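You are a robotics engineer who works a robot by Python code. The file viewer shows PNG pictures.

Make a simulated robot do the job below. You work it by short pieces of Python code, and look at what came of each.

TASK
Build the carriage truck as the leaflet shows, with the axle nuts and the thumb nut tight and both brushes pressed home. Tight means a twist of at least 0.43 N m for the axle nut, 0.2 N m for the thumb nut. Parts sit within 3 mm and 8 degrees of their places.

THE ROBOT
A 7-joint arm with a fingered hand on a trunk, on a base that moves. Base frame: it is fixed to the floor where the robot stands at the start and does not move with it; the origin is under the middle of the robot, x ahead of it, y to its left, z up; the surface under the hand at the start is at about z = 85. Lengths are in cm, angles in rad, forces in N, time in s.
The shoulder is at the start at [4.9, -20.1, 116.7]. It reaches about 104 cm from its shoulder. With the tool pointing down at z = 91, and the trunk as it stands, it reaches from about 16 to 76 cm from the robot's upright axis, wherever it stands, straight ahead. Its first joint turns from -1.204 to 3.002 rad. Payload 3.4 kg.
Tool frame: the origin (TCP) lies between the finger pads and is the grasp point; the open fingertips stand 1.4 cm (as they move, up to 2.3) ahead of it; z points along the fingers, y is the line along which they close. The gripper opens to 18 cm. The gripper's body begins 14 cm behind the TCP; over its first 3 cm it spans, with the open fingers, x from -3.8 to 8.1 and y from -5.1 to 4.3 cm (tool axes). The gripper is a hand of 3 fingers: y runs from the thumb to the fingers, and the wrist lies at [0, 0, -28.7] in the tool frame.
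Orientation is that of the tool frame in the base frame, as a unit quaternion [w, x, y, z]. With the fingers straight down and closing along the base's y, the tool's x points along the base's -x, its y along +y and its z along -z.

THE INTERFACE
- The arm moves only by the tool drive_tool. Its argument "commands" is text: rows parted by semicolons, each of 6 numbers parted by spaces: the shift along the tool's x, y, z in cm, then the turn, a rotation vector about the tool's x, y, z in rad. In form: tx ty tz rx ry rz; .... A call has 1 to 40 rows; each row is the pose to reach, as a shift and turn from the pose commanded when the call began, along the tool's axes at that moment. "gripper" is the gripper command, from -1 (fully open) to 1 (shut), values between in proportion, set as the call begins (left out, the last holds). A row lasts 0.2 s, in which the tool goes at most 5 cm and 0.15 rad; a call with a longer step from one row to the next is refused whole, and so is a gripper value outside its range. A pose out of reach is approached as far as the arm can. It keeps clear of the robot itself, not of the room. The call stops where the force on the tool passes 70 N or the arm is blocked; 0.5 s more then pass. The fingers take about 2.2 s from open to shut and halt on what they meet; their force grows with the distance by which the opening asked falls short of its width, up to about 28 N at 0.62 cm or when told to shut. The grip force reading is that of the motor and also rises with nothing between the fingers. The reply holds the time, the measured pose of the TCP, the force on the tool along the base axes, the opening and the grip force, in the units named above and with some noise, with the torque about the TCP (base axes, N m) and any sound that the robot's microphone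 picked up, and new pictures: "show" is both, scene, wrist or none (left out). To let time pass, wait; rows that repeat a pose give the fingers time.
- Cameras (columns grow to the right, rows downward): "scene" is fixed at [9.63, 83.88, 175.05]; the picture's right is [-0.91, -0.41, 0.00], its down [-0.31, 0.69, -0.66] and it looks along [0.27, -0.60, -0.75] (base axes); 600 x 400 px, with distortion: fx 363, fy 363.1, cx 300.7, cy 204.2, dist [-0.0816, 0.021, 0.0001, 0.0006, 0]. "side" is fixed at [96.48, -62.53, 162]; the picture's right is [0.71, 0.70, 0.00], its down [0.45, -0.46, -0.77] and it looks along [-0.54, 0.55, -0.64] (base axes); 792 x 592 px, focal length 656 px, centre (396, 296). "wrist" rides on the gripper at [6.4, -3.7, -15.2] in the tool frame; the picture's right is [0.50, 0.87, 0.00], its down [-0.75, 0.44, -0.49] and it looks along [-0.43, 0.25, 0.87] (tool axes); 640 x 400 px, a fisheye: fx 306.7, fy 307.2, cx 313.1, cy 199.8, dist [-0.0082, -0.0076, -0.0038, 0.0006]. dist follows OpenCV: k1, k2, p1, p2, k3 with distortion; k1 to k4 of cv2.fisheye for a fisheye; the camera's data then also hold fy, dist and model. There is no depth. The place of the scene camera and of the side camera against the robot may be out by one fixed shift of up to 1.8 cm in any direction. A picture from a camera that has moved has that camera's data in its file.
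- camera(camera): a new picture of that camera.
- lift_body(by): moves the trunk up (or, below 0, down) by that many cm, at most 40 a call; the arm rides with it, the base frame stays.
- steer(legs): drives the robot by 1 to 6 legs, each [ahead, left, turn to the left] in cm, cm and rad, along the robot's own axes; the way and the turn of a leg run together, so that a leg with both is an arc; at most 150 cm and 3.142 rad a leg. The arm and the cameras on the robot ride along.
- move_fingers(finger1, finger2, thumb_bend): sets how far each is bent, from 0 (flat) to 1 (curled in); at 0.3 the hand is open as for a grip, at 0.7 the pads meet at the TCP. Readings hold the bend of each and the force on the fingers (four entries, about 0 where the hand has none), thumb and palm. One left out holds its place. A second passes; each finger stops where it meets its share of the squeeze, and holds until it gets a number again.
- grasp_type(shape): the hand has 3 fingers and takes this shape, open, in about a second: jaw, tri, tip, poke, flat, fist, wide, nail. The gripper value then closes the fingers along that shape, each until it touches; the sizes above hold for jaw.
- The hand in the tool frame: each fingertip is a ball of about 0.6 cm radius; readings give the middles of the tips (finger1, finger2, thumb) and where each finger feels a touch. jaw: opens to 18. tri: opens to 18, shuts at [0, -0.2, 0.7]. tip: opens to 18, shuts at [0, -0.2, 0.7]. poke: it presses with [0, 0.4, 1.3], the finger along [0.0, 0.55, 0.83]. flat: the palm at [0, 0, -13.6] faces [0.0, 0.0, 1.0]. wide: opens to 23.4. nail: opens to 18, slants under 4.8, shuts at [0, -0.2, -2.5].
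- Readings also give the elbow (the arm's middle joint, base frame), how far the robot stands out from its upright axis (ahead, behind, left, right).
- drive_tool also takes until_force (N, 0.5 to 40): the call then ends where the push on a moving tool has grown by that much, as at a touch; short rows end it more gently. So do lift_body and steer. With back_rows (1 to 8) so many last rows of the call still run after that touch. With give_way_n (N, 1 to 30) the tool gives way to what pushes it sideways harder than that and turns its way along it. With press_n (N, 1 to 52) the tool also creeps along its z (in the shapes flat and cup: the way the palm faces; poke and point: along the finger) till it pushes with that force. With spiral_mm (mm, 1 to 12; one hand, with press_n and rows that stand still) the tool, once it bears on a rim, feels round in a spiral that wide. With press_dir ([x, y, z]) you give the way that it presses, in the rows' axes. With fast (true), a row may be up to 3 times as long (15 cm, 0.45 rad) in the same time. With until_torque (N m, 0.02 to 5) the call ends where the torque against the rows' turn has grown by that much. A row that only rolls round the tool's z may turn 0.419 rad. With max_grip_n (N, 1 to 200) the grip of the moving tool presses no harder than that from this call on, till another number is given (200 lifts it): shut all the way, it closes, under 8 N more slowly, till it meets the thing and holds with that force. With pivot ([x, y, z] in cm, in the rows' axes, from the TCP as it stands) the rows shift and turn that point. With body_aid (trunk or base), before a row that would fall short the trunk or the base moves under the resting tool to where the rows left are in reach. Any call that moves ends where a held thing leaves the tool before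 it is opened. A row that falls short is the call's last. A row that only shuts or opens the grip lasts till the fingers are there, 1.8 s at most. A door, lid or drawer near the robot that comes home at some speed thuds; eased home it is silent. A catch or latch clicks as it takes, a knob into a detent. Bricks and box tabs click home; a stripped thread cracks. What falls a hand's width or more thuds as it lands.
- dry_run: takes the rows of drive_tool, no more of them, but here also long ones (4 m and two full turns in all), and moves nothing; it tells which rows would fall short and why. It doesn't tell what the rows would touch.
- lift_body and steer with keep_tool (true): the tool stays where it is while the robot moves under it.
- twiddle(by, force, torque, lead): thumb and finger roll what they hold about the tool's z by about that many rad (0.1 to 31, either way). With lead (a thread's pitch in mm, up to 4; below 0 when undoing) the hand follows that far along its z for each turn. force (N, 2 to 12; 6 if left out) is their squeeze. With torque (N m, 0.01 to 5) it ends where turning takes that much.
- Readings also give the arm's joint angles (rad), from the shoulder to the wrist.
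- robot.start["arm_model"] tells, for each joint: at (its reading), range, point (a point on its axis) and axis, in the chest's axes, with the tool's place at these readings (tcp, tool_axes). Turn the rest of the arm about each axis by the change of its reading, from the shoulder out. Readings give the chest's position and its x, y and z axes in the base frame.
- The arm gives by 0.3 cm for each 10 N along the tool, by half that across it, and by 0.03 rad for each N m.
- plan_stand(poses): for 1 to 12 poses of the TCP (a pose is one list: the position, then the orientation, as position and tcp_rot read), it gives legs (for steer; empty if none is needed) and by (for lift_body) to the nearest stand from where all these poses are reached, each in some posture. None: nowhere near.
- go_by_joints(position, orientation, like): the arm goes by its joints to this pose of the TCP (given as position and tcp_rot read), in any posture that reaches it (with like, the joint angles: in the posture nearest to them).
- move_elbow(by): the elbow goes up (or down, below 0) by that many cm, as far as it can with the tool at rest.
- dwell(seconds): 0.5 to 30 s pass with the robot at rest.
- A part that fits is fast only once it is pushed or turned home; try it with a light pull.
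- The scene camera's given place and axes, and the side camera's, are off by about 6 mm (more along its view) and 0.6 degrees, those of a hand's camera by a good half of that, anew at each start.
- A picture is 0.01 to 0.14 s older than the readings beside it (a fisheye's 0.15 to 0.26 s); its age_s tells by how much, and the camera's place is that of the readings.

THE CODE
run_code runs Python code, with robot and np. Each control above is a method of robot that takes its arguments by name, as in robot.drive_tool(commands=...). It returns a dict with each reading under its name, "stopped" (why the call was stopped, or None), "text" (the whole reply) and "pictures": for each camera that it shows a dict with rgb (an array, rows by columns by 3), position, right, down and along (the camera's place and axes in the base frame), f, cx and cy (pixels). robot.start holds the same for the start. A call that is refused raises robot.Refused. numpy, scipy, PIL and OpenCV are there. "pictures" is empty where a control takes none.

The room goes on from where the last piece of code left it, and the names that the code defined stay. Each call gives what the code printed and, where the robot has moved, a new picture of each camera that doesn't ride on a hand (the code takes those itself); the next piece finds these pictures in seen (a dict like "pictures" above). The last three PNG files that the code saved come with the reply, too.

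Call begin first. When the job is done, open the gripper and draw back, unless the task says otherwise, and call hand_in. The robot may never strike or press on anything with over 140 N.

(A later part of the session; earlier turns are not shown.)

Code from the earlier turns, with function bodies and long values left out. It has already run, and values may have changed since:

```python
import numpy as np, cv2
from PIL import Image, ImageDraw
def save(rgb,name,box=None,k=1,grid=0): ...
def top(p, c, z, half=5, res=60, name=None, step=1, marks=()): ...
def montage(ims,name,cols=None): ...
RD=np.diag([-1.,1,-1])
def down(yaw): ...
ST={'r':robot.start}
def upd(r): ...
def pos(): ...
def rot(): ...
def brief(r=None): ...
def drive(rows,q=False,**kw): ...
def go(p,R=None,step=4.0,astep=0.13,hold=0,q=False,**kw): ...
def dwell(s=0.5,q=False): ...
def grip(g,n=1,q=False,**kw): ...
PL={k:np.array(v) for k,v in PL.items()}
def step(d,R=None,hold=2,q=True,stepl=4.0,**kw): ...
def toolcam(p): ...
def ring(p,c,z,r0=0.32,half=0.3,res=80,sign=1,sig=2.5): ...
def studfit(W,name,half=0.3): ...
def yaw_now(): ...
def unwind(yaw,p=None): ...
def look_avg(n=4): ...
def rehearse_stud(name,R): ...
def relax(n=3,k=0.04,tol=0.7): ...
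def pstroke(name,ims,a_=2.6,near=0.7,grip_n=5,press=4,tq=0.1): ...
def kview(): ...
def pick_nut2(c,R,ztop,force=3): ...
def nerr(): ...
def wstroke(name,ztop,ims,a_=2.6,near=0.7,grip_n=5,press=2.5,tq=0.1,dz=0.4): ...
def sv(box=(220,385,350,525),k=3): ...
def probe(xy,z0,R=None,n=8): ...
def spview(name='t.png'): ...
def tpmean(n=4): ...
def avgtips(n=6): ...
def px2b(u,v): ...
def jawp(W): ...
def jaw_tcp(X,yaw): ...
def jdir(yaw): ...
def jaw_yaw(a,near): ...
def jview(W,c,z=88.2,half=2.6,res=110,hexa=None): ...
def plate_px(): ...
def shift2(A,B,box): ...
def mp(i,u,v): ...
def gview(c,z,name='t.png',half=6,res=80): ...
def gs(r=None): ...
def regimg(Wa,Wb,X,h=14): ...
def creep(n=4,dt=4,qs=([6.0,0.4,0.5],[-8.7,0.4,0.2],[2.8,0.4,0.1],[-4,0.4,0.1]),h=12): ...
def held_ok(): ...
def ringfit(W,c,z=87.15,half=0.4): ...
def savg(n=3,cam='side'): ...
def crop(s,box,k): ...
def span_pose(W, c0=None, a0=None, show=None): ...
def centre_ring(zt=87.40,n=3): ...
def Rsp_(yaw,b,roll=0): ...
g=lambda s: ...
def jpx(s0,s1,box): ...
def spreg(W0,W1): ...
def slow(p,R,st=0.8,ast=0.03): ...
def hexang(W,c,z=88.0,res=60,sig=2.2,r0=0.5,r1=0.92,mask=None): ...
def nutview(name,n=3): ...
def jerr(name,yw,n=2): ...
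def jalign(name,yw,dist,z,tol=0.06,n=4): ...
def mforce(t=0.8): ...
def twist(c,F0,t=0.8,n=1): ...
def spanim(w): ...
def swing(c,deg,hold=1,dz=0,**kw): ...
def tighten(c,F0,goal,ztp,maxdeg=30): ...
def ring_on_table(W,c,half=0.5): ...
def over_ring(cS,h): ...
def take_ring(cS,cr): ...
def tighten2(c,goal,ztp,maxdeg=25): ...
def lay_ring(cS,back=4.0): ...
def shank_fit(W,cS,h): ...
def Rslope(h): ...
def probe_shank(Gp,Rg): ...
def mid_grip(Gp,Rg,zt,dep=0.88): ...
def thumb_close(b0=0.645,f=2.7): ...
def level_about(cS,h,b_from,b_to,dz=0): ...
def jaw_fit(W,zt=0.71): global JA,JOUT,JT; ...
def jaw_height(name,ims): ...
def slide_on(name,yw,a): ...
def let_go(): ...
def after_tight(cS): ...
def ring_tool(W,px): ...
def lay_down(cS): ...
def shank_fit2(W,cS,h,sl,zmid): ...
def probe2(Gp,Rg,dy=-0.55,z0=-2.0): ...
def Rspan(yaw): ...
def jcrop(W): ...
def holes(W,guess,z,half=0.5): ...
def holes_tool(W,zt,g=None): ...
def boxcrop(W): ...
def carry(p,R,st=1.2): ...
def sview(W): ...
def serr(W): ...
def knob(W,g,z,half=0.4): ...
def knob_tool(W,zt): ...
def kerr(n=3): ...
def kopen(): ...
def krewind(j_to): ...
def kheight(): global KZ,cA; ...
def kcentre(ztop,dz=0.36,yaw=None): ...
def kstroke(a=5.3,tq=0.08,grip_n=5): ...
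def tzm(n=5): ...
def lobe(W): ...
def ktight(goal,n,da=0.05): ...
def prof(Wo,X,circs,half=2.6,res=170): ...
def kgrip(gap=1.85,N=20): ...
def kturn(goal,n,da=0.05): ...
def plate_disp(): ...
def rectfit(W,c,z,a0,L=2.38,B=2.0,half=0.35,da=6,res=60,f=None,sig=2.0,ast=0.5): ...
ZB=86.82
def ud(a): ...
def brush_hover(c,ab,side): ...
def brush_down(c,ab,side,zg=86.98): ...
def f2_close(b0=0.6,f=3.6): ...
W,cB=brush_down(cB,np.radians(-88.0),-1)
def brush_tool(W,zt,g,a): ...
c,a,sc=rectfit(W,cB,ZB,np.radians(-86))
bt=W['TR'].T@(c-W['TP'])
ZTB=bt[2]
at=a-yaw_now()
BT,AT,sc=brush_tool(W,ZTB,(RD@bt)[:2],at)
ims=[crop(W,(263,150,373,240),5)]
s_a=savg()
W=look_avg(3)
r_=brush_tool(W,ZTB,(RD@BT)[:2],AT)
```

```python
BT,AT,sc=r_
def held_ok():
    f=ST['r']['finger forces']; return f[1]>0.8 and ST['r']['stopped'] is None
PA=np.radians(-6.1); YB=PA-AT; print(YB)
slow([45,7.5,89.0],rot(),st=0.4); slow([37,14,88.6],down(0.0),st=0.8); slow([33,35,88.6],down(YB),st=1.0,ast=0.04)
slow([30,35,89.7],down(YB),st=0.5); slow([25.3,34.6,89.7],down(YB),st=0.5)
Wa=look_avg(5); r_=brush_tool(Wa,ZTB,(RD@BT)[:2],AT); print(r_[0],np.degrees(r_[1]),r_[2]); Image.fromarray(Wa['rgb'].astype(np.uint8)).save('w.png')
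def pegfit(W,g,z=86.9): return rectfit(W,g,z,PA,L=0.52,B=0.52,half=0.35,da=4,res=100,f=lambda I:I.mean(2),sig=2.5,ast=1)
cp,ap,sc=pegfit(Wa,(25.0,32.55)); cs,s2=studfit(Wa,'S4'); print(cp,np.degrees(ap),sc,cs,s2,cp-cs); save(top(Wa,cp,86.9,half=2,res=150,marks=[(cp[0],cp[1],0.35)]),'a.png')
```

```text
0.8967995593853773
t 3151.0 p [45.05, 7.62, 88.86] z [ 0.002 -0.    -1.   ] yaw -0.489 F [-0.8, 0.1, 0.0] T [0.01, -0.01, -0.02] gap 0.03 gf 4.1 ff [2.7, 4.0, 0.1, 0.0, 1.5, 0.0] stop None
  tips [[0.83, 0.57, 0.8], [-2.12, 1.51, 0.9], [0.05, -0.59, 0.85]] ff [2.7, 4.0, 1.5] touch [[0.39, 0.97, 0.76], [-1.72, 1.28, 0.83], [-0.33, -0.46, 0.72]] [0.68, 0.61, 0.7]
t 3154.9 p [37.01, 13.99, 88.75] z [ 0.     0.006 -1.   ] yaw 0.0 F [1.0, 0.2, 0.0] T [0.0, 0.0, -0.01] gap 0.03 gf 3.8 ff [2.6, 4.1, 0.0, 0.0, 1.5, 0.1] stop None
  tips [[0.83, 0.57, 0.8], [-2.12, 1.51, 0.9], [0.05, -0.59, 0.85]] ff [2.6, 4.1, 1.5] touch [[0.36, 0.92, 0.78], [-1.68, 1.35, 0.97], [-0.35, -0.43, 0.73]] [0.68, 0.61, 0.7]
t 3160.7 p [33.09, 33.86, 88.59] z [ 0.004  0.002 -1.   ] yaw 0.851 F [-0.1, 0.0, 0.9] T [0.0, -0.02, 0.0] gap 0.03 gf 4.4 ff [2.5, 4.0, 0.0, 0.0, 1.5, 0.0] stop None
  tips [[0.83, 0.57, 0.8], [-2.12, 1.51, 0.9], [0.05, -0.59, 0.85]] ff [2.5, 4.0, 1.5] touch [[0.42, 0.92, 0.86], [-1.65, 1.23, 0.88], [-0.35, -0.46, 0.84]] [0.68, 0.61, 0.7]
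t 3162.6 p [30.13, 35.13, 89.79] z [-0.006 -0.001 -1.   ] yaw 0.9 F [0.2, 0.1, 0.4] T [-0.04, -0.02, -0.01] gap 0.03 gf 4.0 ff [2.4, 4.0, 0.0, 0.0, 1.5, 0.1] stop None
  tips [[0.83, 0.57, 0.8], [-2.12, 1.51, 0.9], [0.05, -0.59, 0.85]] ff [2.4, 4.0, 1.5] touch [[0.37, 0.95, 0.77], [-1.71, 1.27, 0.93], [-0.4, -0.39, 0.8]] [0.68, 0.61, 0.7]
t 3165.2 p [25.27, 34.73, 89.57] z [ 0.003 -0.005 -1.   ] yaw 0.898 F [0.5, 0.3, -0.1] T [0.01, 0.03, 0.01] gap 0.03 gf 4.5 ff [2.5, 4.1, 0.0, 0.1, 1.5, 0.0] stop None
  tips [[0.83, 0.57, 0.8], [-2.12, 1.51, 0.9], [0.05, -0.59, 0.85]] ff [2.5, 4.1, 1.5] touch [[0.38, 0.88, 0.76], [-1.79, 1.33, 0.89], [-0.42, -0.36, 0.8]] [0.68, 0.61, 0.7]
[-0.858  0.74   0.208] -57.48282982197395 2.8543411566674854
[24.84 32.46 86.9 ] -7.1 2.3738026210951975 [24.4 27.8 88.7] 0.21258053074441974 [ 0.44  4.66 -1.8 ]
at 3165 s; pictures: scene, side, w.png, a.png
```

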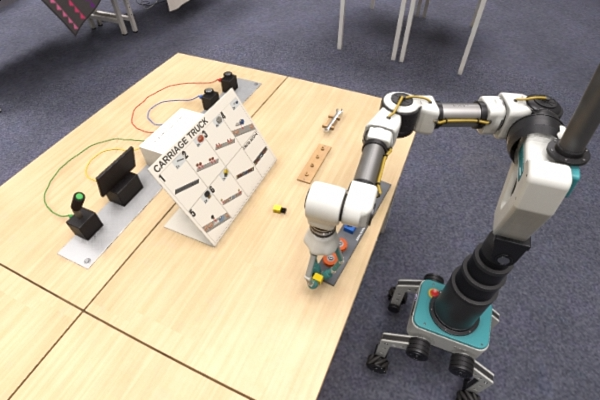

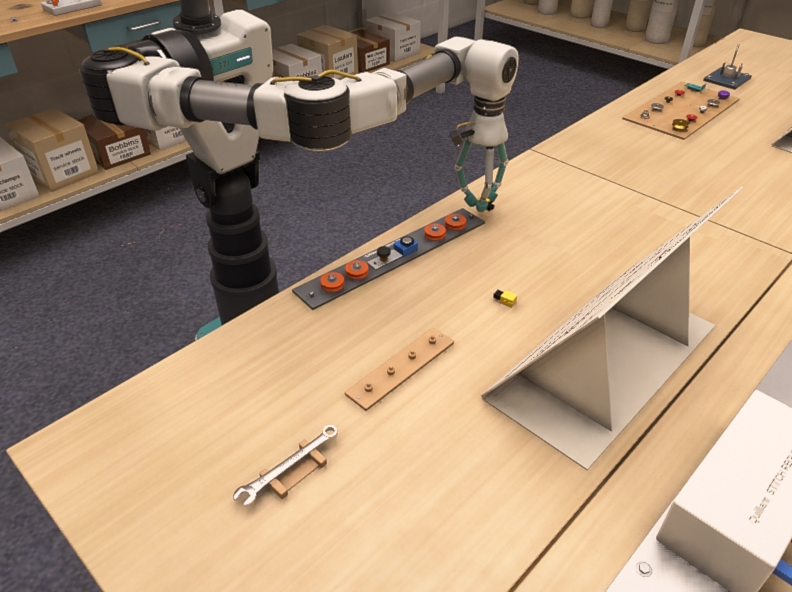

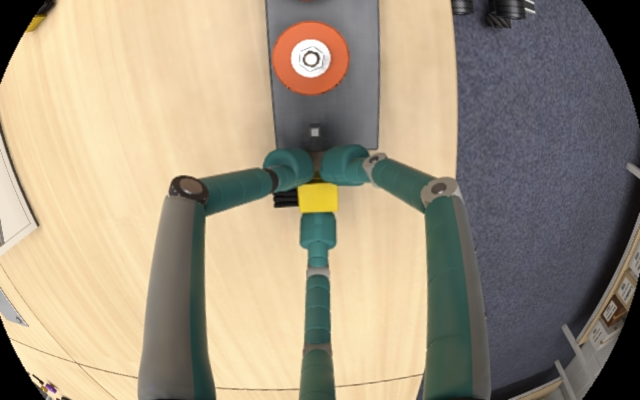

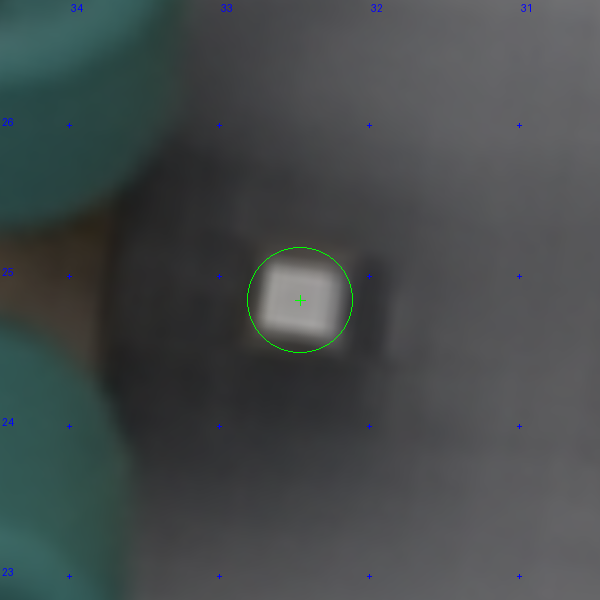

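```python
HB=1.8
def berr(name,D,n=3):
    W=look_avg(n); bt,at,sc=brush_tool(W,ZTB,(RD@BT)[:2],AT); cs,s2=ring(W,PL[name],88.62,r0=0.31,half=0.3)
    B=W['TP']+W['TR']@(bt+[0,0,HB]); e=np.r_[cs[:2]+D,86.9]-B
    return W,e,B,bt,(PA-at-yaw_now()+np.pi)%(2*np.pi)-np.pi,min(sc/10,s2)
def balign(name,D):
    for it,hgt in enumerate((0.7,0.4,0.3,0.3,0.3,0.3)):
        W,e,B,bt,ea,sc=berr(name,D); print(e.round(2),bt.round(2),np.degrees(ea).round(1),round(sc,2))
        if it>1 and np.hypot(*e[:2])<0.05 and abs(ea)<0.02: break
        r=step(e*[0.9,0.9,1]+[0,0,hgt],down(yaw_now()+0.8*ea),stepl=0.25,until_force=2.5)
        if r['stopped']: print('stopped'); break
def bdown(name,D,n=8,fmax=1.5,dz=0.15):
    for k in range(n):
        W,e,B,bt,ea,sc=berr(name,D,2); F,T=mforce(0.6); print('bottom z',B[2].round(2),'e',e[:2].round(2),bt[:2].round(2),np.degrees(ea).round(1),'F',F.round(1),ST['r'].get('heard'))
        if F[2]>fmax: break
        r=step(np.clip(e*[0.5,0.5,0],-0.05,0.05)+[0,0,-dz],stepl=0.05,until_force=max(2.5,fmax))
        if r.get('heard'): print(r['heard'])
    gs(); return W
PL['S4']=np.array([24.42,27.82,88.7]); D2=np.array([0.48,4.67])
balign('S4',D2); W=bdown('S4',D2)
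save(crop(W,(263,120,373,240),6),'w.png'); save(crop(savg(),(440,180,510,240),12),'s.png')
```

```text
[-0.37 -3.32 -0.67] [-0.84  0.74  0.21] -0.1 0.29
[ 0.04 -0.22 -0.75] [-0.84  0.74  0.21] -0.1 0.2
[ 0.07 -0.11 -0.41] [-0.86  0.74  0.21] 0.5 0.21
[ 0.01 -0.01 -0.28] [-0.84  0.74  0.21] -0.2 0.18
bottom z 87.18 e [ 0.01 -0.01] [-0.84  0.74] -0.2 F [ 0.1  0.1 -0.3] None
bottom z 87.02 e [-0.14  0.06] [-0.84  0.74] -0.1 F [-0.1 -0.2  0.2] None
bottom z 86.9 e [-0.01  0.06] [-0.84  0.74] -0.1 F [ 0.1  0.1 -0.1] None
bottom z 86.69 e [-0.08 -0.04] [-0.84  0.74] -0.1 F [ 0.2  0.1 -0.1] None
bottom z 86.6 e [ 0.05 -0.07] [-0.86  0.74] -0.1 F [ 0.5 -0.2  0.4] None
bottom z 86.4 e [-0.   -0.04] [-0.87  0.76] -0.6 F [0.9 1.3 0.8] None
bottom z 86.25 e [ 0.01 -0.03] [-0.87  0.76] -0.6 F [0.5 1.2 1.1] None
bottom z 86.11 e [-0.05  0.01] [-0.86  0.76] -0.1 F [0.3 1.3 0.1] None
  tips [[0.83, 0.57, 0.8], [-2.12, 1.51, 0.9], [0.05, -0.59, 0.85]] ff [1.9, 4.9, 1.0] touch [[0.39, 0.94, 0.82], [-1.71, 1.23, 0.87], [-0.5, -0.42, 0.78]] [0.68, 0.61, 0.7]
at 3187 s; pictures: scene, side, w.png, s.png
```

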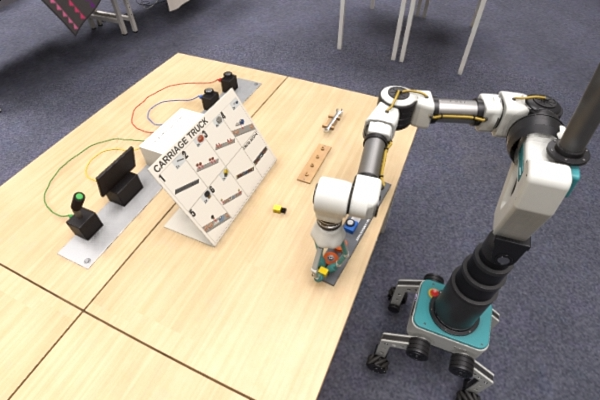

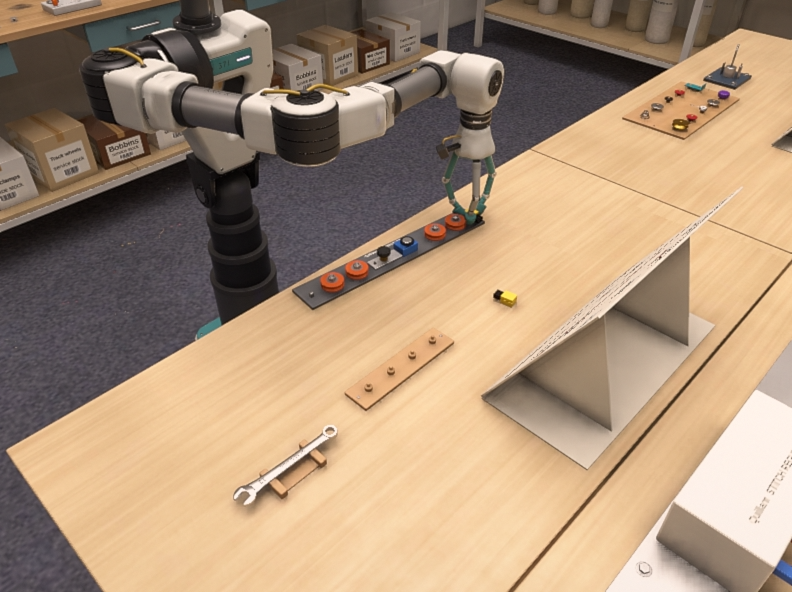

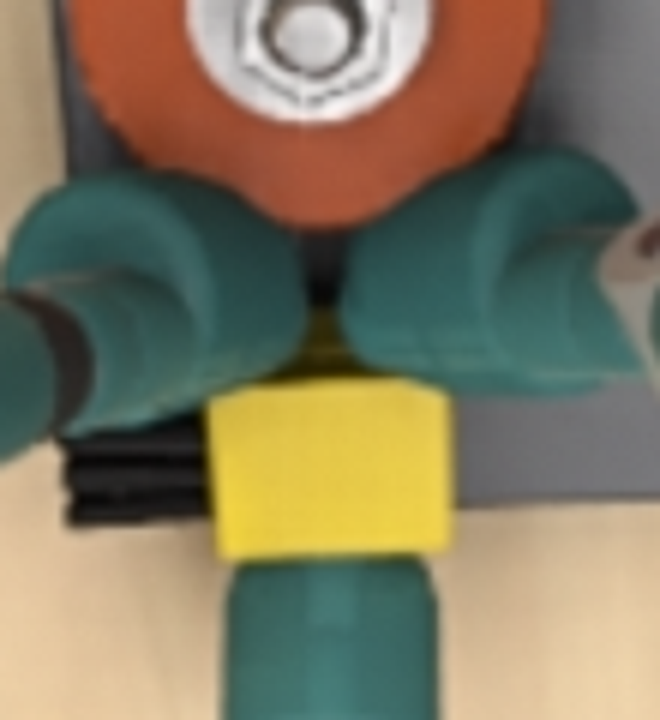

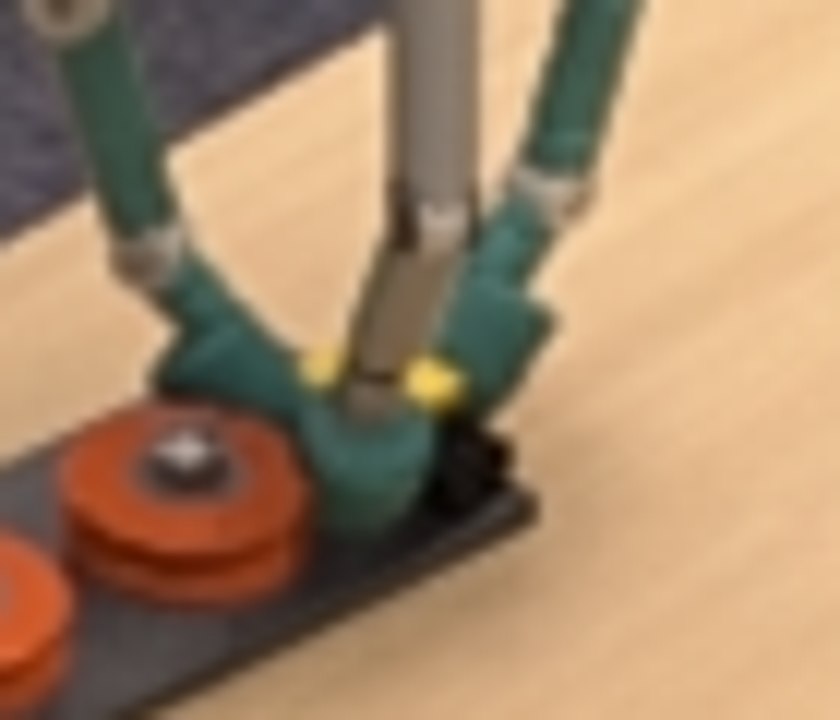

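```python
W=bdown('S4',D2+[0.02,0.03],n=5,fmax=3.5,dz=0.08)
print(ST['r'].get('touch'))
for b in (0.615,0.6,0.58): upd(robot.move_fingers(finger2=b))
gs(); step(ud(PA-np.pi/2)*0.08,stepl=0.04); r=step([0,0,2.6],stepl=0.2,until_force=3); brief()
grip(0.3,q=True)
W=look_avg(4); c,a,sc=rectfit(W,(24.9,32.5),87.65,PA); print(c,np.degrees(a),sc); save(crop(savg(8),(445,195,500,240),16),'s.png'); Wb1=W
```

```text
bottom z 85.88 e [-0.01  0.02] [-0.87  0.77] -0.6 F [0.4 1.9 1. ] None
bottom z 85.84 e [ 0.01 -0.02] [-0.86  0.76] -0.1 F [0.3 0.8 0.3] None
bottom z 85.84 e [-0.02  0.01] [-0.87  0.77] 0.4 F [0.1 1.3 2. ] None
bottom z 85.83 e [-0.02  0.01] [-0.87  0.77] -0.6 F [0.  1.2 1.8] None
bottom z 85.81 e [-0.01 -0.02] [-0.92  0.76] -0.1 F [0.7 1.5 2.1] None
snap
  tips [[0.68, 0.67, 0.91], [-2.12, 1.51, 0.9], [0.05, -0.59, 0.85]] ff [2.4, 5.0, 0.8] touch [[0.31, 0.78, 0.83], [-1.79, 1.14, 0.88], [-0.49, -0.38, 0.81]] [0.69, 0.61, 0.7]
[[0.31, 0.78, 0.83], [-1.79, 1.14, 0.88], [-0.49, -0.38, 0.81]]
  tips [[0.75, 0.42, 0.71], [-3.1, 1.78, 0.7], [0.0, -0.86, 0.69]] ff [0.1, 0.0, 0.1] touch None [0.69, 0.57, 0.69]
t 3202.4 p [24.87, 31.19, 90.15] z [ 0.004 -0.    -1.   ] yaw 0.9 F [-0.6, -0.2, 0.0] T [-0.02, 0.02, 0.04] gap 0.0 gf 0.1 ff [0.0, 0.0, 0.0, 0.0, 0.0, 0.1] stop None
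[24.967 32.417 87.65 ] -5.6 2.756915512020838
at 3203 s; pictures: scene, side, s.png
```

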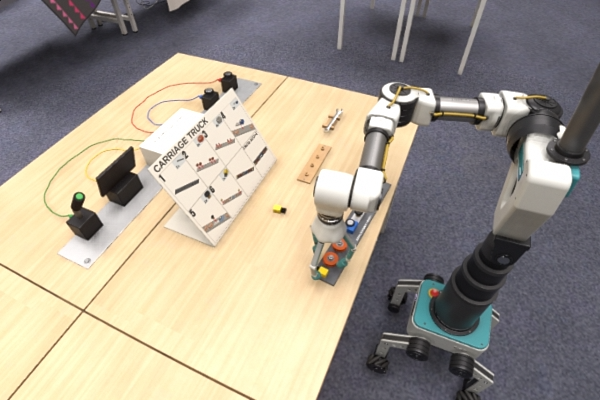

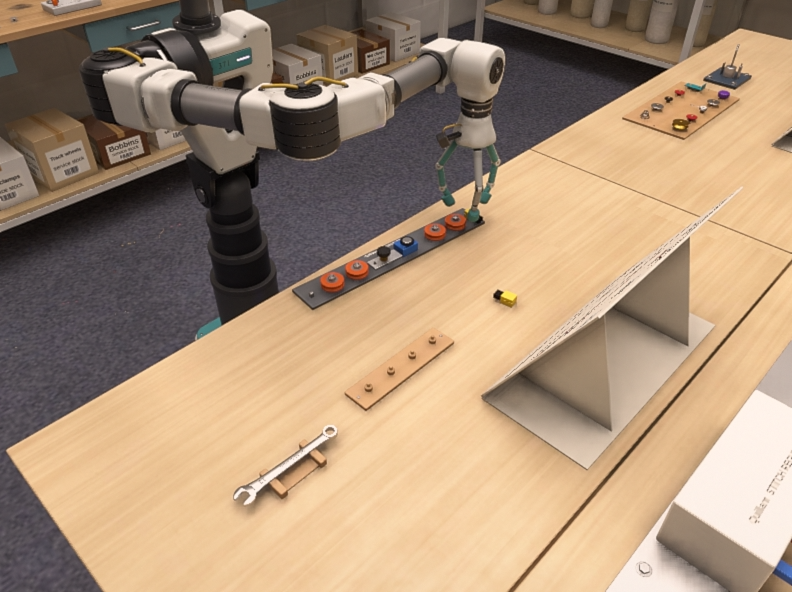

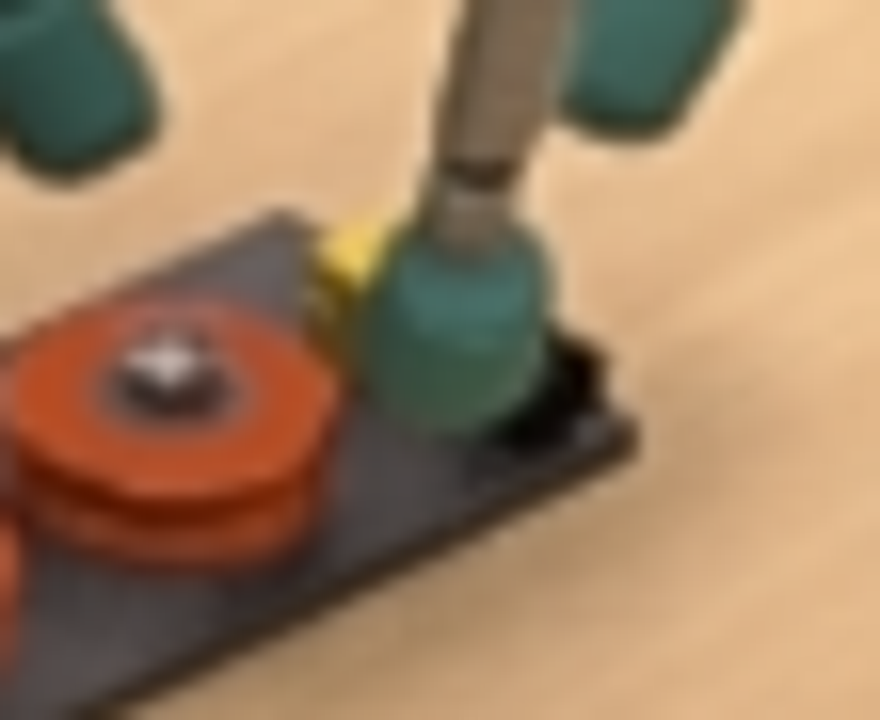

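```python
def press_top(c,N=15):
    go([c[0],c[1],90.3],rot(),q=True,step=1,hold=2); grip(0.96,q=True,max_grip_n=4)
    e=np.r_[c[:2],89.45]-tpmean(1); step(e,stepl=0.2,until_force=2.5)
    for n_ in (2.5,N,2.5):
        r=drive([np.zeros(6)]*12,press_n=n_,q=True); h_=r.get('heard'); F,T=mforce(0.6); print(n_,'z',tpmean(2).round(2),F.round(1),h_,ST['r'].get('heard'),ST['r'].get('touch'))
    step([0,0,2.5],stepl=0.5); grip(0.3,q=True)
press_top(c)
W=look_avg(4); print(rectfit(W,c,87.65,PA)); go([34,25,94],down(1.0),q=True,step=2,hold=2); save(crop(savg(8),(445,195,500,240),16),'s.png')
```

```text
2.5 z [25.03 32.27 89.04] [-0.7 -0.2  2.3] None None [[0.69, 0.49, 1.38], None, [0.12, -0.86, 1.36]]
15 z [25.08 32.2  89.06] [-0.2 -0.8 14.2] None None [[0.67, 0.36, 1.43], [-0.66, 0.64, 1.43], [0.03, -0.96, 1.49]]
2.5 z [25.   32.21 89.05] [-0.4  0.6  2.3] None None [[0.56, 0.38, 1.45], None, None]
(array([24.9 , 32.45, 87.65]), np.float64(-0.1064650843716541), 2.7731324626437543)
at 3224 s; pictures: scene, side, s.png
```

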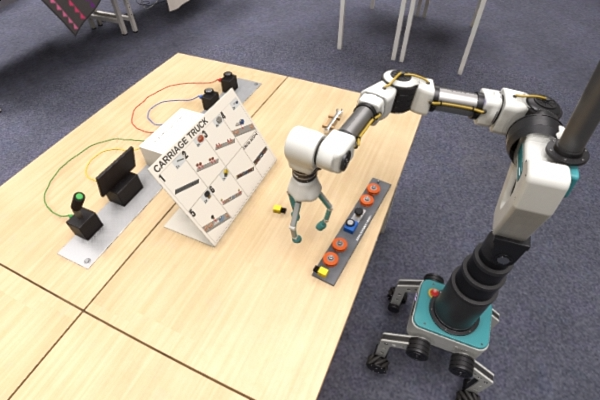

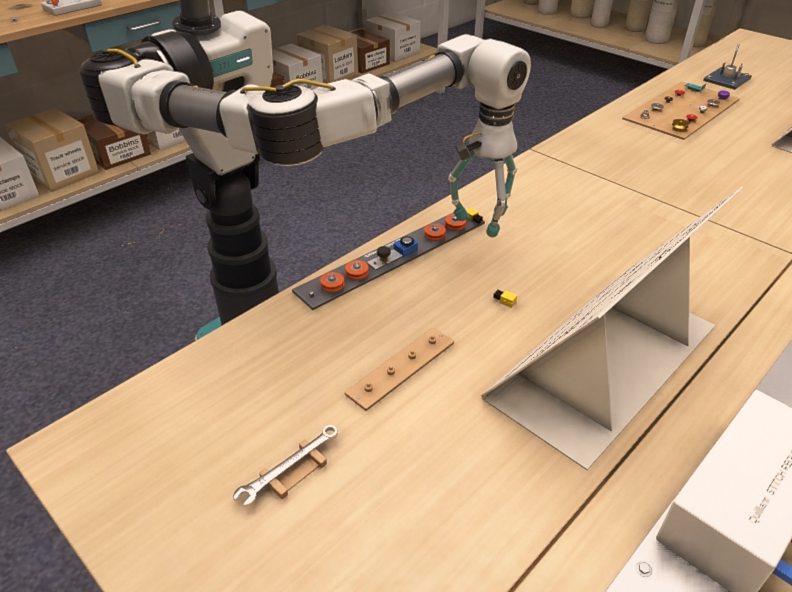

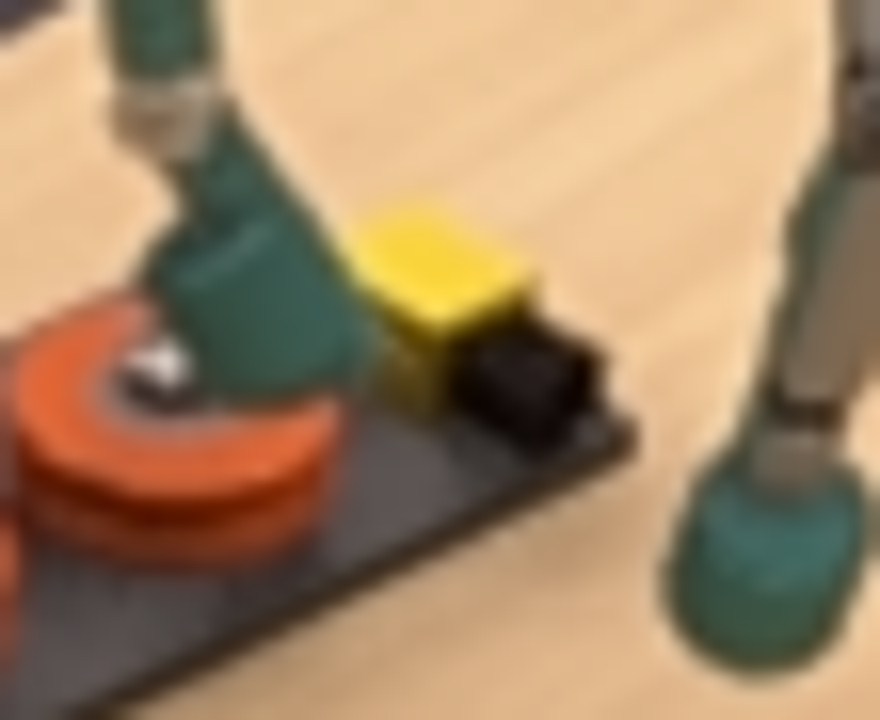

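```python
W,cB,aB=brush_hover(np.array([46.9,16.39,ZB]),np.radians(-171),+1)
upd(robot.move_fingers(finger1=0.695,thumb_bend=0.695)); gs()
W,cB=brush_down(cB,np.radians(-171),+1); gs()
b=f2_close(f=3.2); print(mforce()); W=look_avg(3); c,a,sc=rectfit(W,cB,ZB,np.radians(-171)); print(c,np.degrees(a),sc)
bt=W['TR'].T@(c-W['TP']); ZTB=bt[2]; at=a-yaw_now(); print(bt,np.degrees(at))
BT,AT,sc=brush_tool(W,ZTB,(RD@bt)[:2],at); ims=[crop(W,(263,150,373,240),5)]
step([0,0,0.8],stepl=0.1); gs(); dwell(2,q=True); W=look_avg(3); r_=brush_tool(W,ZTB,(RD@BT)[:2],AT); print(r_[0],np.degrees(r_[1]),r_[2]); ims.append(crop(W,(263,150,373,240),5)); montage(ims,'m.png',2); print(ST['r']['joint angles'])
```

```text
t 3226.1 p [47.14, 15.19, 92.1] z [ 0.  0. -1.] yaw 1.203 F [-0.3, -0.8, -0.3] T [-0.02, 0.0, 0.02] gap 6.22 gf 0.0 ff [0.0, 0.0, 0.0, 0.0, 0.0, 0.0] stop None
[1.695, -0.08, -1.525, 0.99, 1.573, -1.627, -1.696] [21.18, -11.45, 118.81]
  tips [[1.03, 0.54, 0.69], [-3.18, 1.9, 0.72], [0.03, -1.04, 0.81]] ff [0.1, 0.1, 0.0] touch None [0.68, 0.56, 0.68]
[47.   16.47 86.82] -171.5 2.488194469927054
  tips [[0.61, 0.38, 0.71], [-3.18, 1.9, 0.72], [0.07, -0.88, 0.79]] ff [0.1, 0.1, 0.0] touch None [0.69, 0.56, 0.69]
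[46.97 16.37 86.82] -172.0 2.05 [-0.03  0.07 -0.02]
[46.97 16.52 86.82] -170.5 2.65 [ 0.03 -0.12 -0.21]
[47.   16.52 86.82] -171.5 2.75 [-0.    0.07 -0.12]
[46.9  16.51 86.82] -171.0 2.89 [ 0.09  0.15 -0.14]
  tips [[0.61, 0.38, 0.71], [-3.18, 1.9, 0.72], [0.07, -0.88, 0.79]] ff [0.1, 0.1, 0.0] touch None [0.69, 0.56, 0.69]
0.612  tips [[0.8, 0.4, 0.74], [-2.33, 1.42, 0.72], [-0.04, -0.79, 0.69]] ff [0.2, 0.9, 0.6] touch [None, [-1.8, 1.07, 0.71], [-0.49, -0.53, 0.74]] [0.69, 0.61, 0.69]
0.618  tips [[0.8, 0.4, 0.74], [-2.33, 1.49, 0.84], [-0.04, -0.79, 0.69]] ff [0.3, 0.7, 0.2] touch [[0.28, 0.73, 0.72], [-1.83, 1.17, 0.79], None] [0.69, 0.61, 0.69]
0.624  tips [[0.8, 0.4, 0.74], [-2.05, 1.31, 0.79], [0.02, -0.97, 0.67]] ff [0.8, 1.6, 0.8] touch [[0.45, 0.69, 0.73], [-1.73, 1.16, 0.71], [-0.53, -0.54, 0.72]] [0.69, 0.61, 0.69]
0.63  tips [[0.69, 0.45, 0.71], [-2.16, 1.25, 0.85], [0.02, -0.97, 0.67]] ff [1.1, 2.3, 1.2] touch [[0.34, 0.72, 0.76], [-1.79, 0.99, 0.82], [-0.48, -0.7, 0.87]] [0.69, 0.61, 0.69]
0.636  tips [[0.74, 0.42, 0.82], [-2.3, 1.34, 0.83], [0.0, -0.89, 0.76]] ff [0.3, 0.9, 0.7] touch [None, [-1.9, 0.96, 0.81], [-0.51, -0.6, 0.81]] [0.69, 0.61, 0.7]
0.642  tips [[0.82, 0.41, 0.7], [-2.26, 1.28, 0.84], [0.0, -0.89, 0.76]] ff [0.7, 1.9, 1.3] touch [[0.36, 0.74, 0.74], [-1.67, 1.09, 0.74], [-0.41, -0.62, 0.83]] [0.69, 0.61, 0.7]
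0.648  tips [[0.8, 0.52, 0.73], [-2.37, 1.25, 0.71], [-0.05, -0.91, 0.64]] ff [0.2, 0.5, 0.4] touch [None, [-1.88, 1.11, 0.7], [-0.44, -0.61, 0.74]] [0.69, 0.61, 0.69]
0.654  tips [[0.7, 0.52, 0.86], [-2.31, 1.34, 0.95], [-0.05, -0.91, 0.64]] ff [0.1, 0.7, 0.6] touch [None, [-1.89, 1.1, 0.98], [-0.52, -0.61, 0.64]] [0.69, 0.61, 0.69]
(array([ 0.18, -0.08,  0.53]), array([ 0.  , -0.01, -0.02]))
[46.933 16.54  86.82 ] -172.0 2.956185920693803
[-1.005  0.532  0.108] -241.0643026159696
  tips [[0.7, 0.52, 0.86], [-2.31, 1.34, 0.95], [-0.05, -0.91, 0.64]] ff [0.1, 0.7, 0.6] touch [None, [-1.95, 1.08, 0.87], [-0.54, -0.65, 0.87]] [0.69, 0.61, 0.69]
[-0.988  0.549  0.108] -239.5643026159696 2.8325483850653073
[1.632, -0.077, -1.56, 0.993, 1.539, -1.564, -1.7]
at 3255 s; pictures: scene, side, m.png
```

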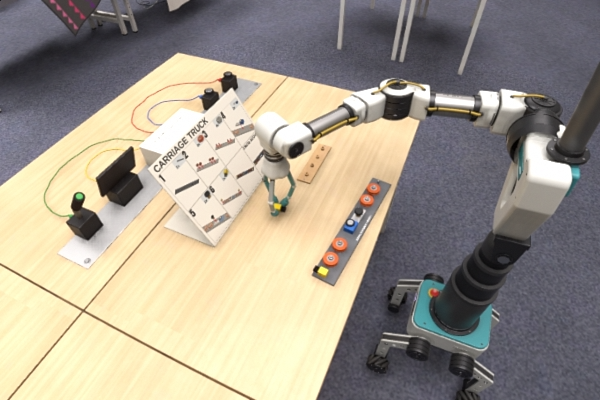

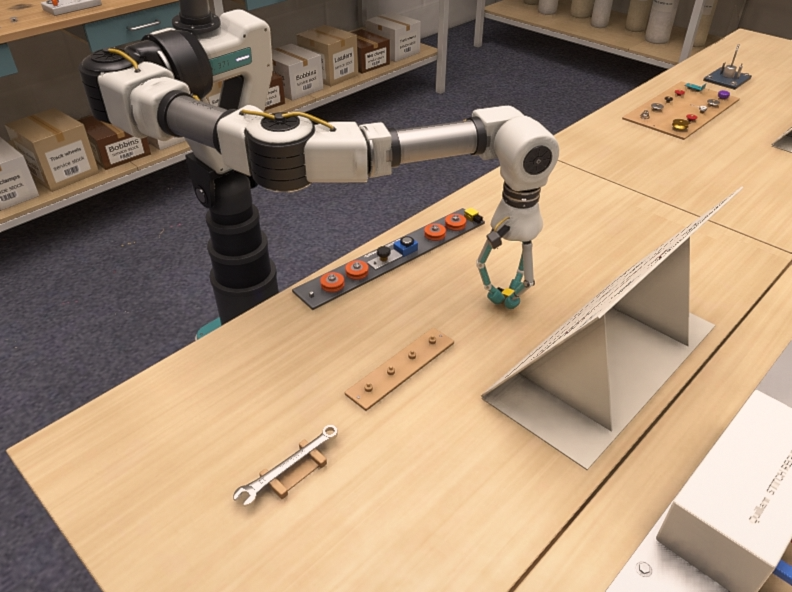

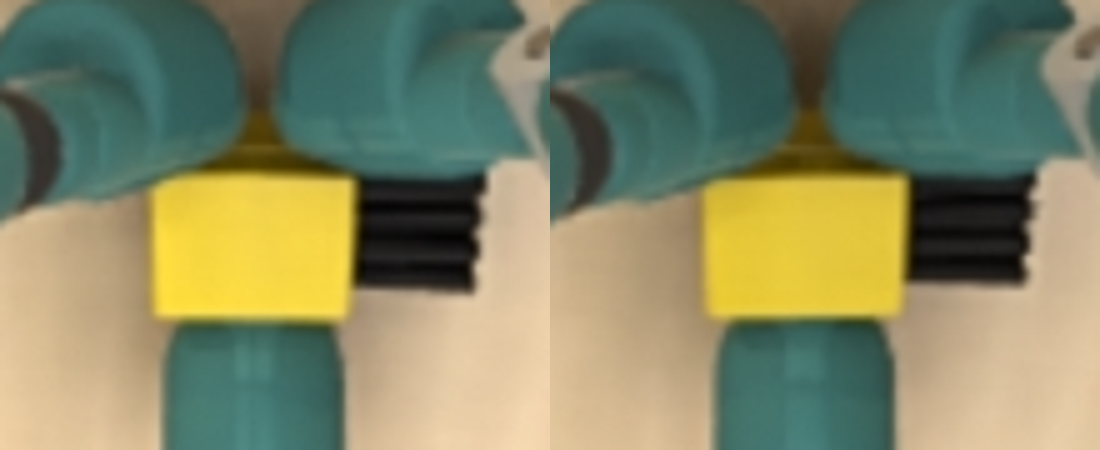

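```python
r=step([0,0,-0.8],stepl=0.1,until_force=2.0); print(tpmean(1),r['stopped'])
upd(robot.move_fingers(finger2=0.59)); r=drive([np.zeros(6)]*2,max_grip_n=10,q=True); upd(robot.move_fingers(finger1=0.694,thumb_bend=0.694,finger2=0.59)); gs()
W=look_avg(2); c,a,sc=rectfit(W,cB,ZB,np.radians(-171)); e=np.r_[c[:2],87.0]+ud(a+np.pi/2)*1.15-W['TP']; print(c,np.degrees(a),e); step(e*0.9,stepl=0.1,until_force=2.5)
b=f2_close(b0=0.606,f=3.2); print(mforce()); W=look_avg(3); c,a,sc=rectfit(W,cB,ZB,np.radians(-171)); print(c,np.degrees(a),sc)
bt=W['TR'].T@(c-W['TP']); ZTB=bt[2]; at=a-yaw_now(); print(bt,np.degrees(at))
BT,AT,sc=brush_tool(W,ZTB,(RD@bt)[:2],at); ims=[crop(W,(263,150,373,240),5)]
step([0,0,0.8],stepl=0.1); gs(); dwell(2,q=True); gs(); W=look_avg(3); r_=brush_tool(W,ZTB,(RD@BT)[:2],AT); print(r_[0],np.degrees(r_[1]),r_[2]); ims.append(crop(W,(263,150,373,240),5)); montage(ims,'m.png',2)
```

```text
[47.105 15.353 86.892] None
  tips [[0.7, 0.52, 0.86], [-2.7, 1.59, 0.73], [-0.05, -0.91, 0.64]] ff [0.0, 0.0, 0.0] touch None [0.69, 0.59, 0.69]
[46.983 16.507 86.82 ] -170.0 [0.008 0.081 0.183]
0.612  tips [[0.68, 0.26, 0.63], [-2.43, 1.26, 0.68], [-0.05, -0.91, 0.64]] ff [0.7, 0.9, 0.2] touch [[0.18, 0.57, 0.6], [-1.93, 1.04, 0.72], None] [0.7, 0.61, 0.69]
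0.618  tips [[0.87, 0.42, 0.87], [-2.14, 1.37, 0.7], [-0.05, -0.91, 0.64]] ff [0.7, 1.4, 0.8] touch [[0.44, 0.66, 0.77], [-1.71, 1.14, 0.7], [-0.43, -0.6, 0.66]] [0.69, 0.62, 0.69]
0.624  tips [[0.81, 0.47, 0.71], [-2.21, 1.27, 0.81], [-0.02, -0.74, 0.71]] ff [1.3, 3.0, 1.7] touch [[0.33, 0.65, 0.63], [-1.76, 1.12, 0.86], [-0.33, -0.61, 0.71]] [0.69, 0.62, 0.69]
0.63  tips [[0.74, 0.38, 0.73], [-2.18, 1.16, 0.77], [0.02, -0.91, 0.63]] ff [2.2, 4.9, 2.5] touch [[0.25, 0.68, 0.76], [-1.77, 0.99, 0.81], [-0.43, -0.7, 0.66]] [0.69, 0.62, 0.69]
(array([ 0.05, -0.35,  0.17]), array([-0.02,  0.02,  0.04]))
[47.05 16.54 86.82] -172.0 2.864280087137383
[-0.983  0.46   0.194] -241.0643026159696
  tips [[0.74, 0.38, 0.73], [-2.18, 1.16, 0.77], [0.02, -0.91, 0.63]] ff [2.3, 4.7, 2.6] touch [[0.32, 0.68, 0.69], [-1.76, 0.95, 0.8], [-0.46, -0.62, 0.6]] [0.69, 0.62, 0.69]
  tips [[0.74, 0.38, 0.73], [-2.18, 1.16, 0.77], [0.02, -0.91, 0.63]] ff [2.2, 4.8, 2.6] touch [[0.33, 0.73, 0.72], [-1.81, 0.98, 0.76], [-0.4, -0.61, 0.64]] [0.69, 0.62, 0.69]
[-0.983  0.46   0.194] -241.56430261596964 2.7439498928326245
at 3271 s; pictures: scene, side, m.png
```

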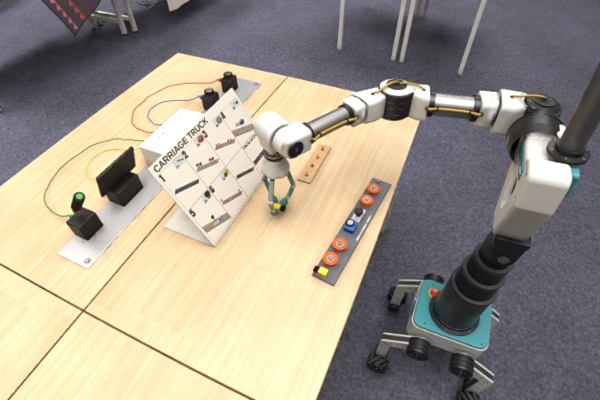

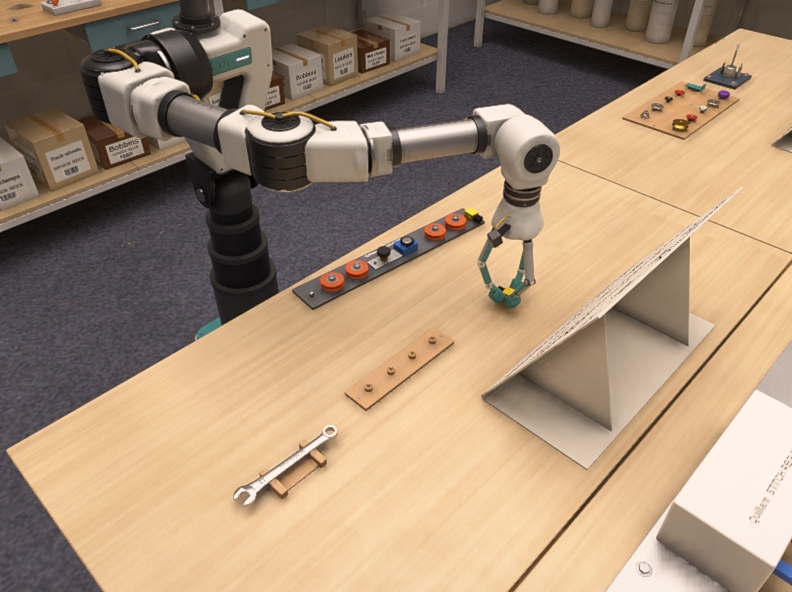

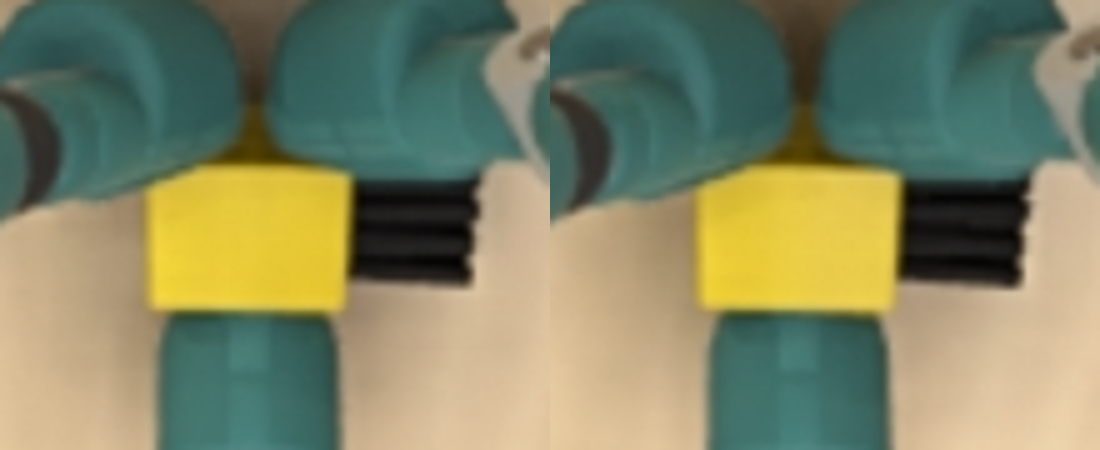

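```python
BT,AT,sc=r_; YB=(PA-AT+np.pi)%(2*np.pi)-np.pi; print(YB)
slow([44,14,88.6],down(0.9),st=0.5,ast=0.04); slow([36,4,88.6],down(-0.6),st=1.0,ast=0.05); slow([31,-10,88.6],down(YB),st=1.0,ast=0.05)
slow([27,-10.4,89.7],down(YB),st=0.5); slow([20.2,-10.4,89.7],down(YB),st=0.5); print(ST['r']['joint angles'],ST['r']['elbow'])
Wa=look_avg(5); r_=brush_tool(Wa,ZTB,(RD@BT)[:2],AT); print(r_[0],np.degrees(r_[1]),r_[2]); Image.fromarray(Wa['rgb'].astype(np.uint8)).save('w.png')
PL['S1']=np.array([21.0,-3.6,88.7])
cp,ap,sc=pegfit(Wa,(20.5,-8.27)); cs,s2=ring(Wa,PL['S1'],88.62,r0=0.31,half=0.3); print(cp,np.degrees(ap),sc,cs,s2,cp-cs); save(top(Wa,cp,86.9,half=2,res=150,marks=[(cp[0],cp[1],0.35)]),'a.png')
```

```text
-2.1735579556186186
t 3273.5 p [43.93, 14.04, 88.53] z [ 0.001 -0.002 -1.   ] yaw 0.898 F [-0.3, -0.2, -0.2] T [-0.02, -0.02, 0.0] gap 0.02 gf 4.7 ff [2.3, 4.8, 0.1, 0.1, 2.6, 0.0] stop None
  tips [[0.74, 0.38, 0.73], [-2.18, 1.16, 0.77], [0.02, -0.91, 0.63]] ff [2.3, 4.8, 2.6] touch [[0.34, 0.72, 0.67], [-1.79, 0.99, 0.76], [-0.42, -0.6, 0.72]] [0.69, 0.62, 0.69]
t 3280.1 p [35.75, 3.78, 88.76] z [ 0.  0. -1.] yaw -0.595 F [-0.1, 0.3, 0.1] T [0.01, 0.04, 0.01] gap 0.02 gf 4.9 ff [2.1, 4.8, 0.1, 0.1, 2.6, 0.1] stop None
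  tips [[0.74, 0.38, 0.73], [-2.18, 1.16, 0.77], [0.02, -0.91, 0.63]] ff [2.1, 4.8, 2.6] touch [[0.3, 0.73, 0.73], [-1.85, 0.97, 0.81], [-0.42, -0.63, 0.74]] [0.69, 0.62, 0.69]
t 3287.0 p [31.1, -10.06, 88.66] z [ 0.004 -0.003 -1.   ] yaw -2.172 F [0.3, -0.5, -0.9] T [0.02, -0.03, 0.0] gap 0.02 gf 4.7 ff [2.2, 4.8, 0.0, 0.0, 2.5, 0.1] stop None
  tips [[0.74, 0.38, 0.73], [-2.18, 1.16, 0.77], [0.02, -0.91, 0.63]] ff [2.2, 4.8, 2.5] touch [[0.23, 0.56, 0.65], [-1.8, 1.02, 0.73], [-0.44, -0.64, 0.68]] [0.69, 0.62, 0.69]
t 3289.4 p [27.31, -10.2, 89.8] z [-0.002  0.004 -1.   ] yaw -2.174 F [-0.4, 0.7, -0.8] T [0.01, 0.01, -0.01] gap 0.02 gf 5.0 ff [2.3, 4.8, 0.0, 0.1, 2.6, 0.0] stop None
  tips [[0.74, 0.38, 0.73], [-2.18, 1.16, 0.77], [0.02, -0.91, 0.63]] ff [2.3, 4.8, 2.6] touch [[0.24, 0.59, 0.72], [-1.84, 0.97, 0.81], [-0.43, -0.57, 0.75]] [0.69, 0.62, 0.69]
t 3293.6 p [20.05, -10.4, 89.56] z [-0.003 -0.006 -1.   ] yaw -2.174 F [-0.3, -0.1, 0.2] T [-0.02, 0.05, 0.02] gap 0.02 gf 5.4 ff [2.2, 4.7, 0.0, 0.0, 2.6, 0.0] stop None
  tips [[0.74, 0.38, 0.73], [-2.18, 1.16, 0.77], [0.02, -0.91, 0.63]] ff [2.2, 4.7, 2.6] touch [[0.27, 0.6, 0.61], [-1.73, 1.04, 0.81], [-0.45, -0.53, 0.67]] [0.69, 0.62, 0.69]
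[1.658, 0.887, -1.538, 2.454, 1.599, -1.604, 2.178] [10.06, -45.49, 117.6]
[-0.983  0.46   0.194] -241.56430261596964 2.640959730740205
[20.57 -8.17 86.9 ] -10.1 1.8098542980365337 [21.075 -3.525 88.62 ] 0.28479868205289016 [-0.505 -4.645 -1.72 ]
at 3294 s; pictures: scene, side, w.png, a.png
```

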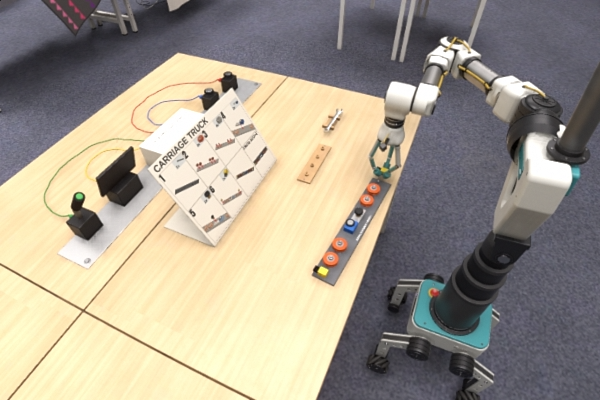

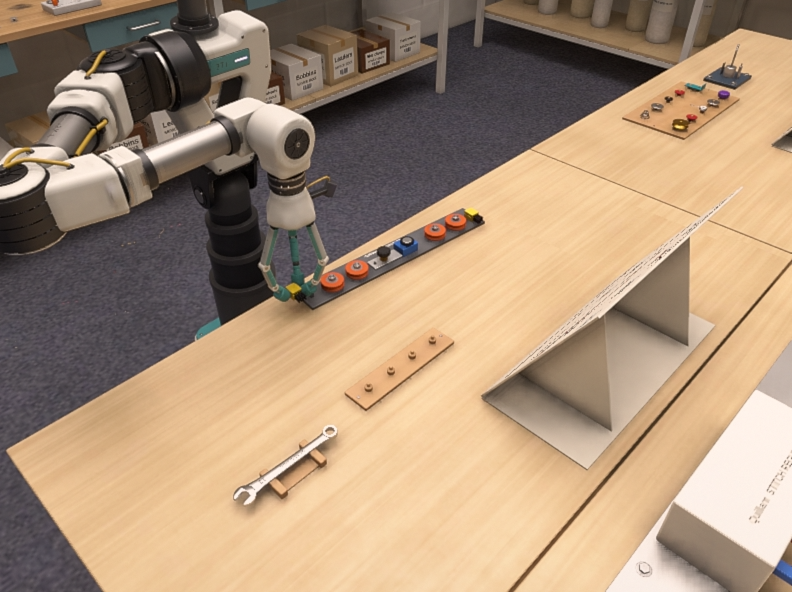

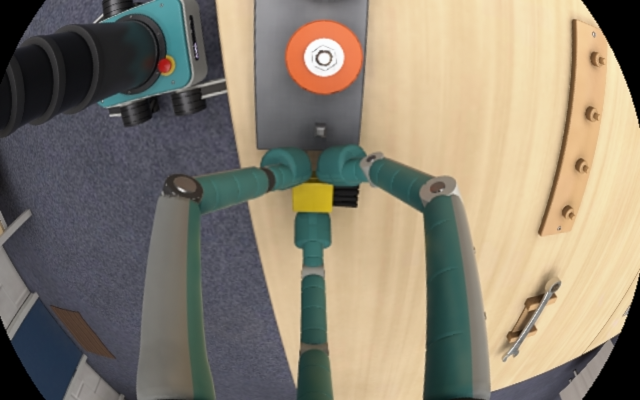

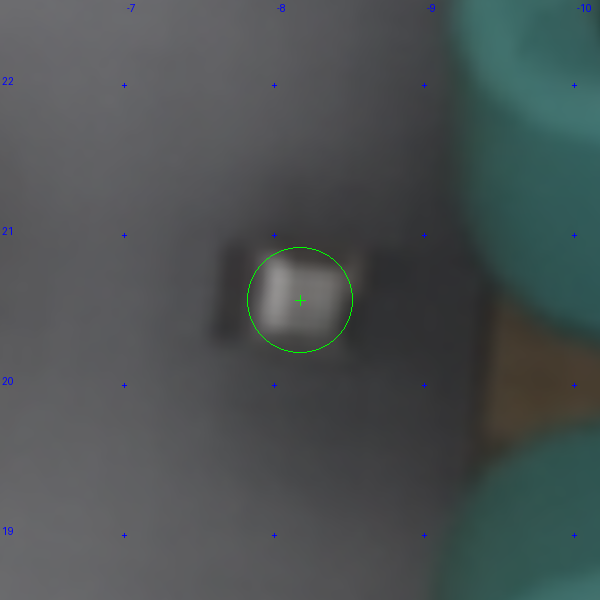

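```python
D1=np.array([-0.505,-4.71])
balign('S1',D1); W=bdown('S1',D1,n=9)
save(crop(W,(253,120,373,240),6),'w.png'); save(crop(savg(),(280,265,350,320),12),'s.png')
```

```text
[ 0.75  3.31 -0.65] [-1.    0.46  0.19] 0.0 0.27
[ 0.06  0.33 -0.79] [-0.98  0.46  0.19] -0.1 0.16
[ 0.07 -0.02 -0.32] [-1.    0.46  0.19] 0.1 0.21
[-0.09  0.   -0.37] [-1.    0.46  0.19] 0.0 0.15
[ 0.03 -0.05 -0.3 ] [-0.98  0.46  0.19] 0.0 0.16
[-0.   -0.03 -0.28] [-1.    0.46  0.19] -0.1 0.2
bottom z 87.18 e [-0.   -0.03] [-1.    0.46] -0.1 F [ 0.1 -0.3  0. ] None
bottom z 87.14 e [0.06 0.05] [-1.    0.46] -0.1 F [0.6 0.  0.2] None
bottom z 86.77 e [-0.03  0.02] [-1.    0.46] -0.1 F [0.5 0.  0.2] None
bottom z 86.75 e [-0.02  0.07] [-1.    0.46] -0.1 F [-0.1 -0.2  0.4] None
bottom z 86.72 e [ 0.02 -0.04] [-1.02  0.49] -0.1 F [-0.  -1.   0.3] None
bottom z 86.57 e [-0.03 -0.02] [-1.05  0.49] -0.5 F [-0.5 -2.3  0.8] None
bottom z 86.22 e [0.05 0.03] [-1.05  0.51] -0.1 F [-0.3 -0.4  0.3] None
bottom z 86.21 e [-0.1   0.01] [-1.08  0.48] -0.6 F [-1.  -2.2  0.2] None
bottom z 85.92 e [-0.    0.03] [-1.07  0.51] -0.6 F [-0.2 -2.   1. ] None
  tips [[0.54, 0.38, 0.71], [-2.31, 1.21, 0.83], [0.02, -0.75, 0.74]] ff [1.7, 5.4, 1.4] touch [[0.15, 0.72, 0.72], [-1.91, 0.97, 0.82], [-0.4, -0.53, 0.74]] [0.69, 0.61, 0.69]
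at 3319 s; pictures: scene, side, w.png, s.png
```

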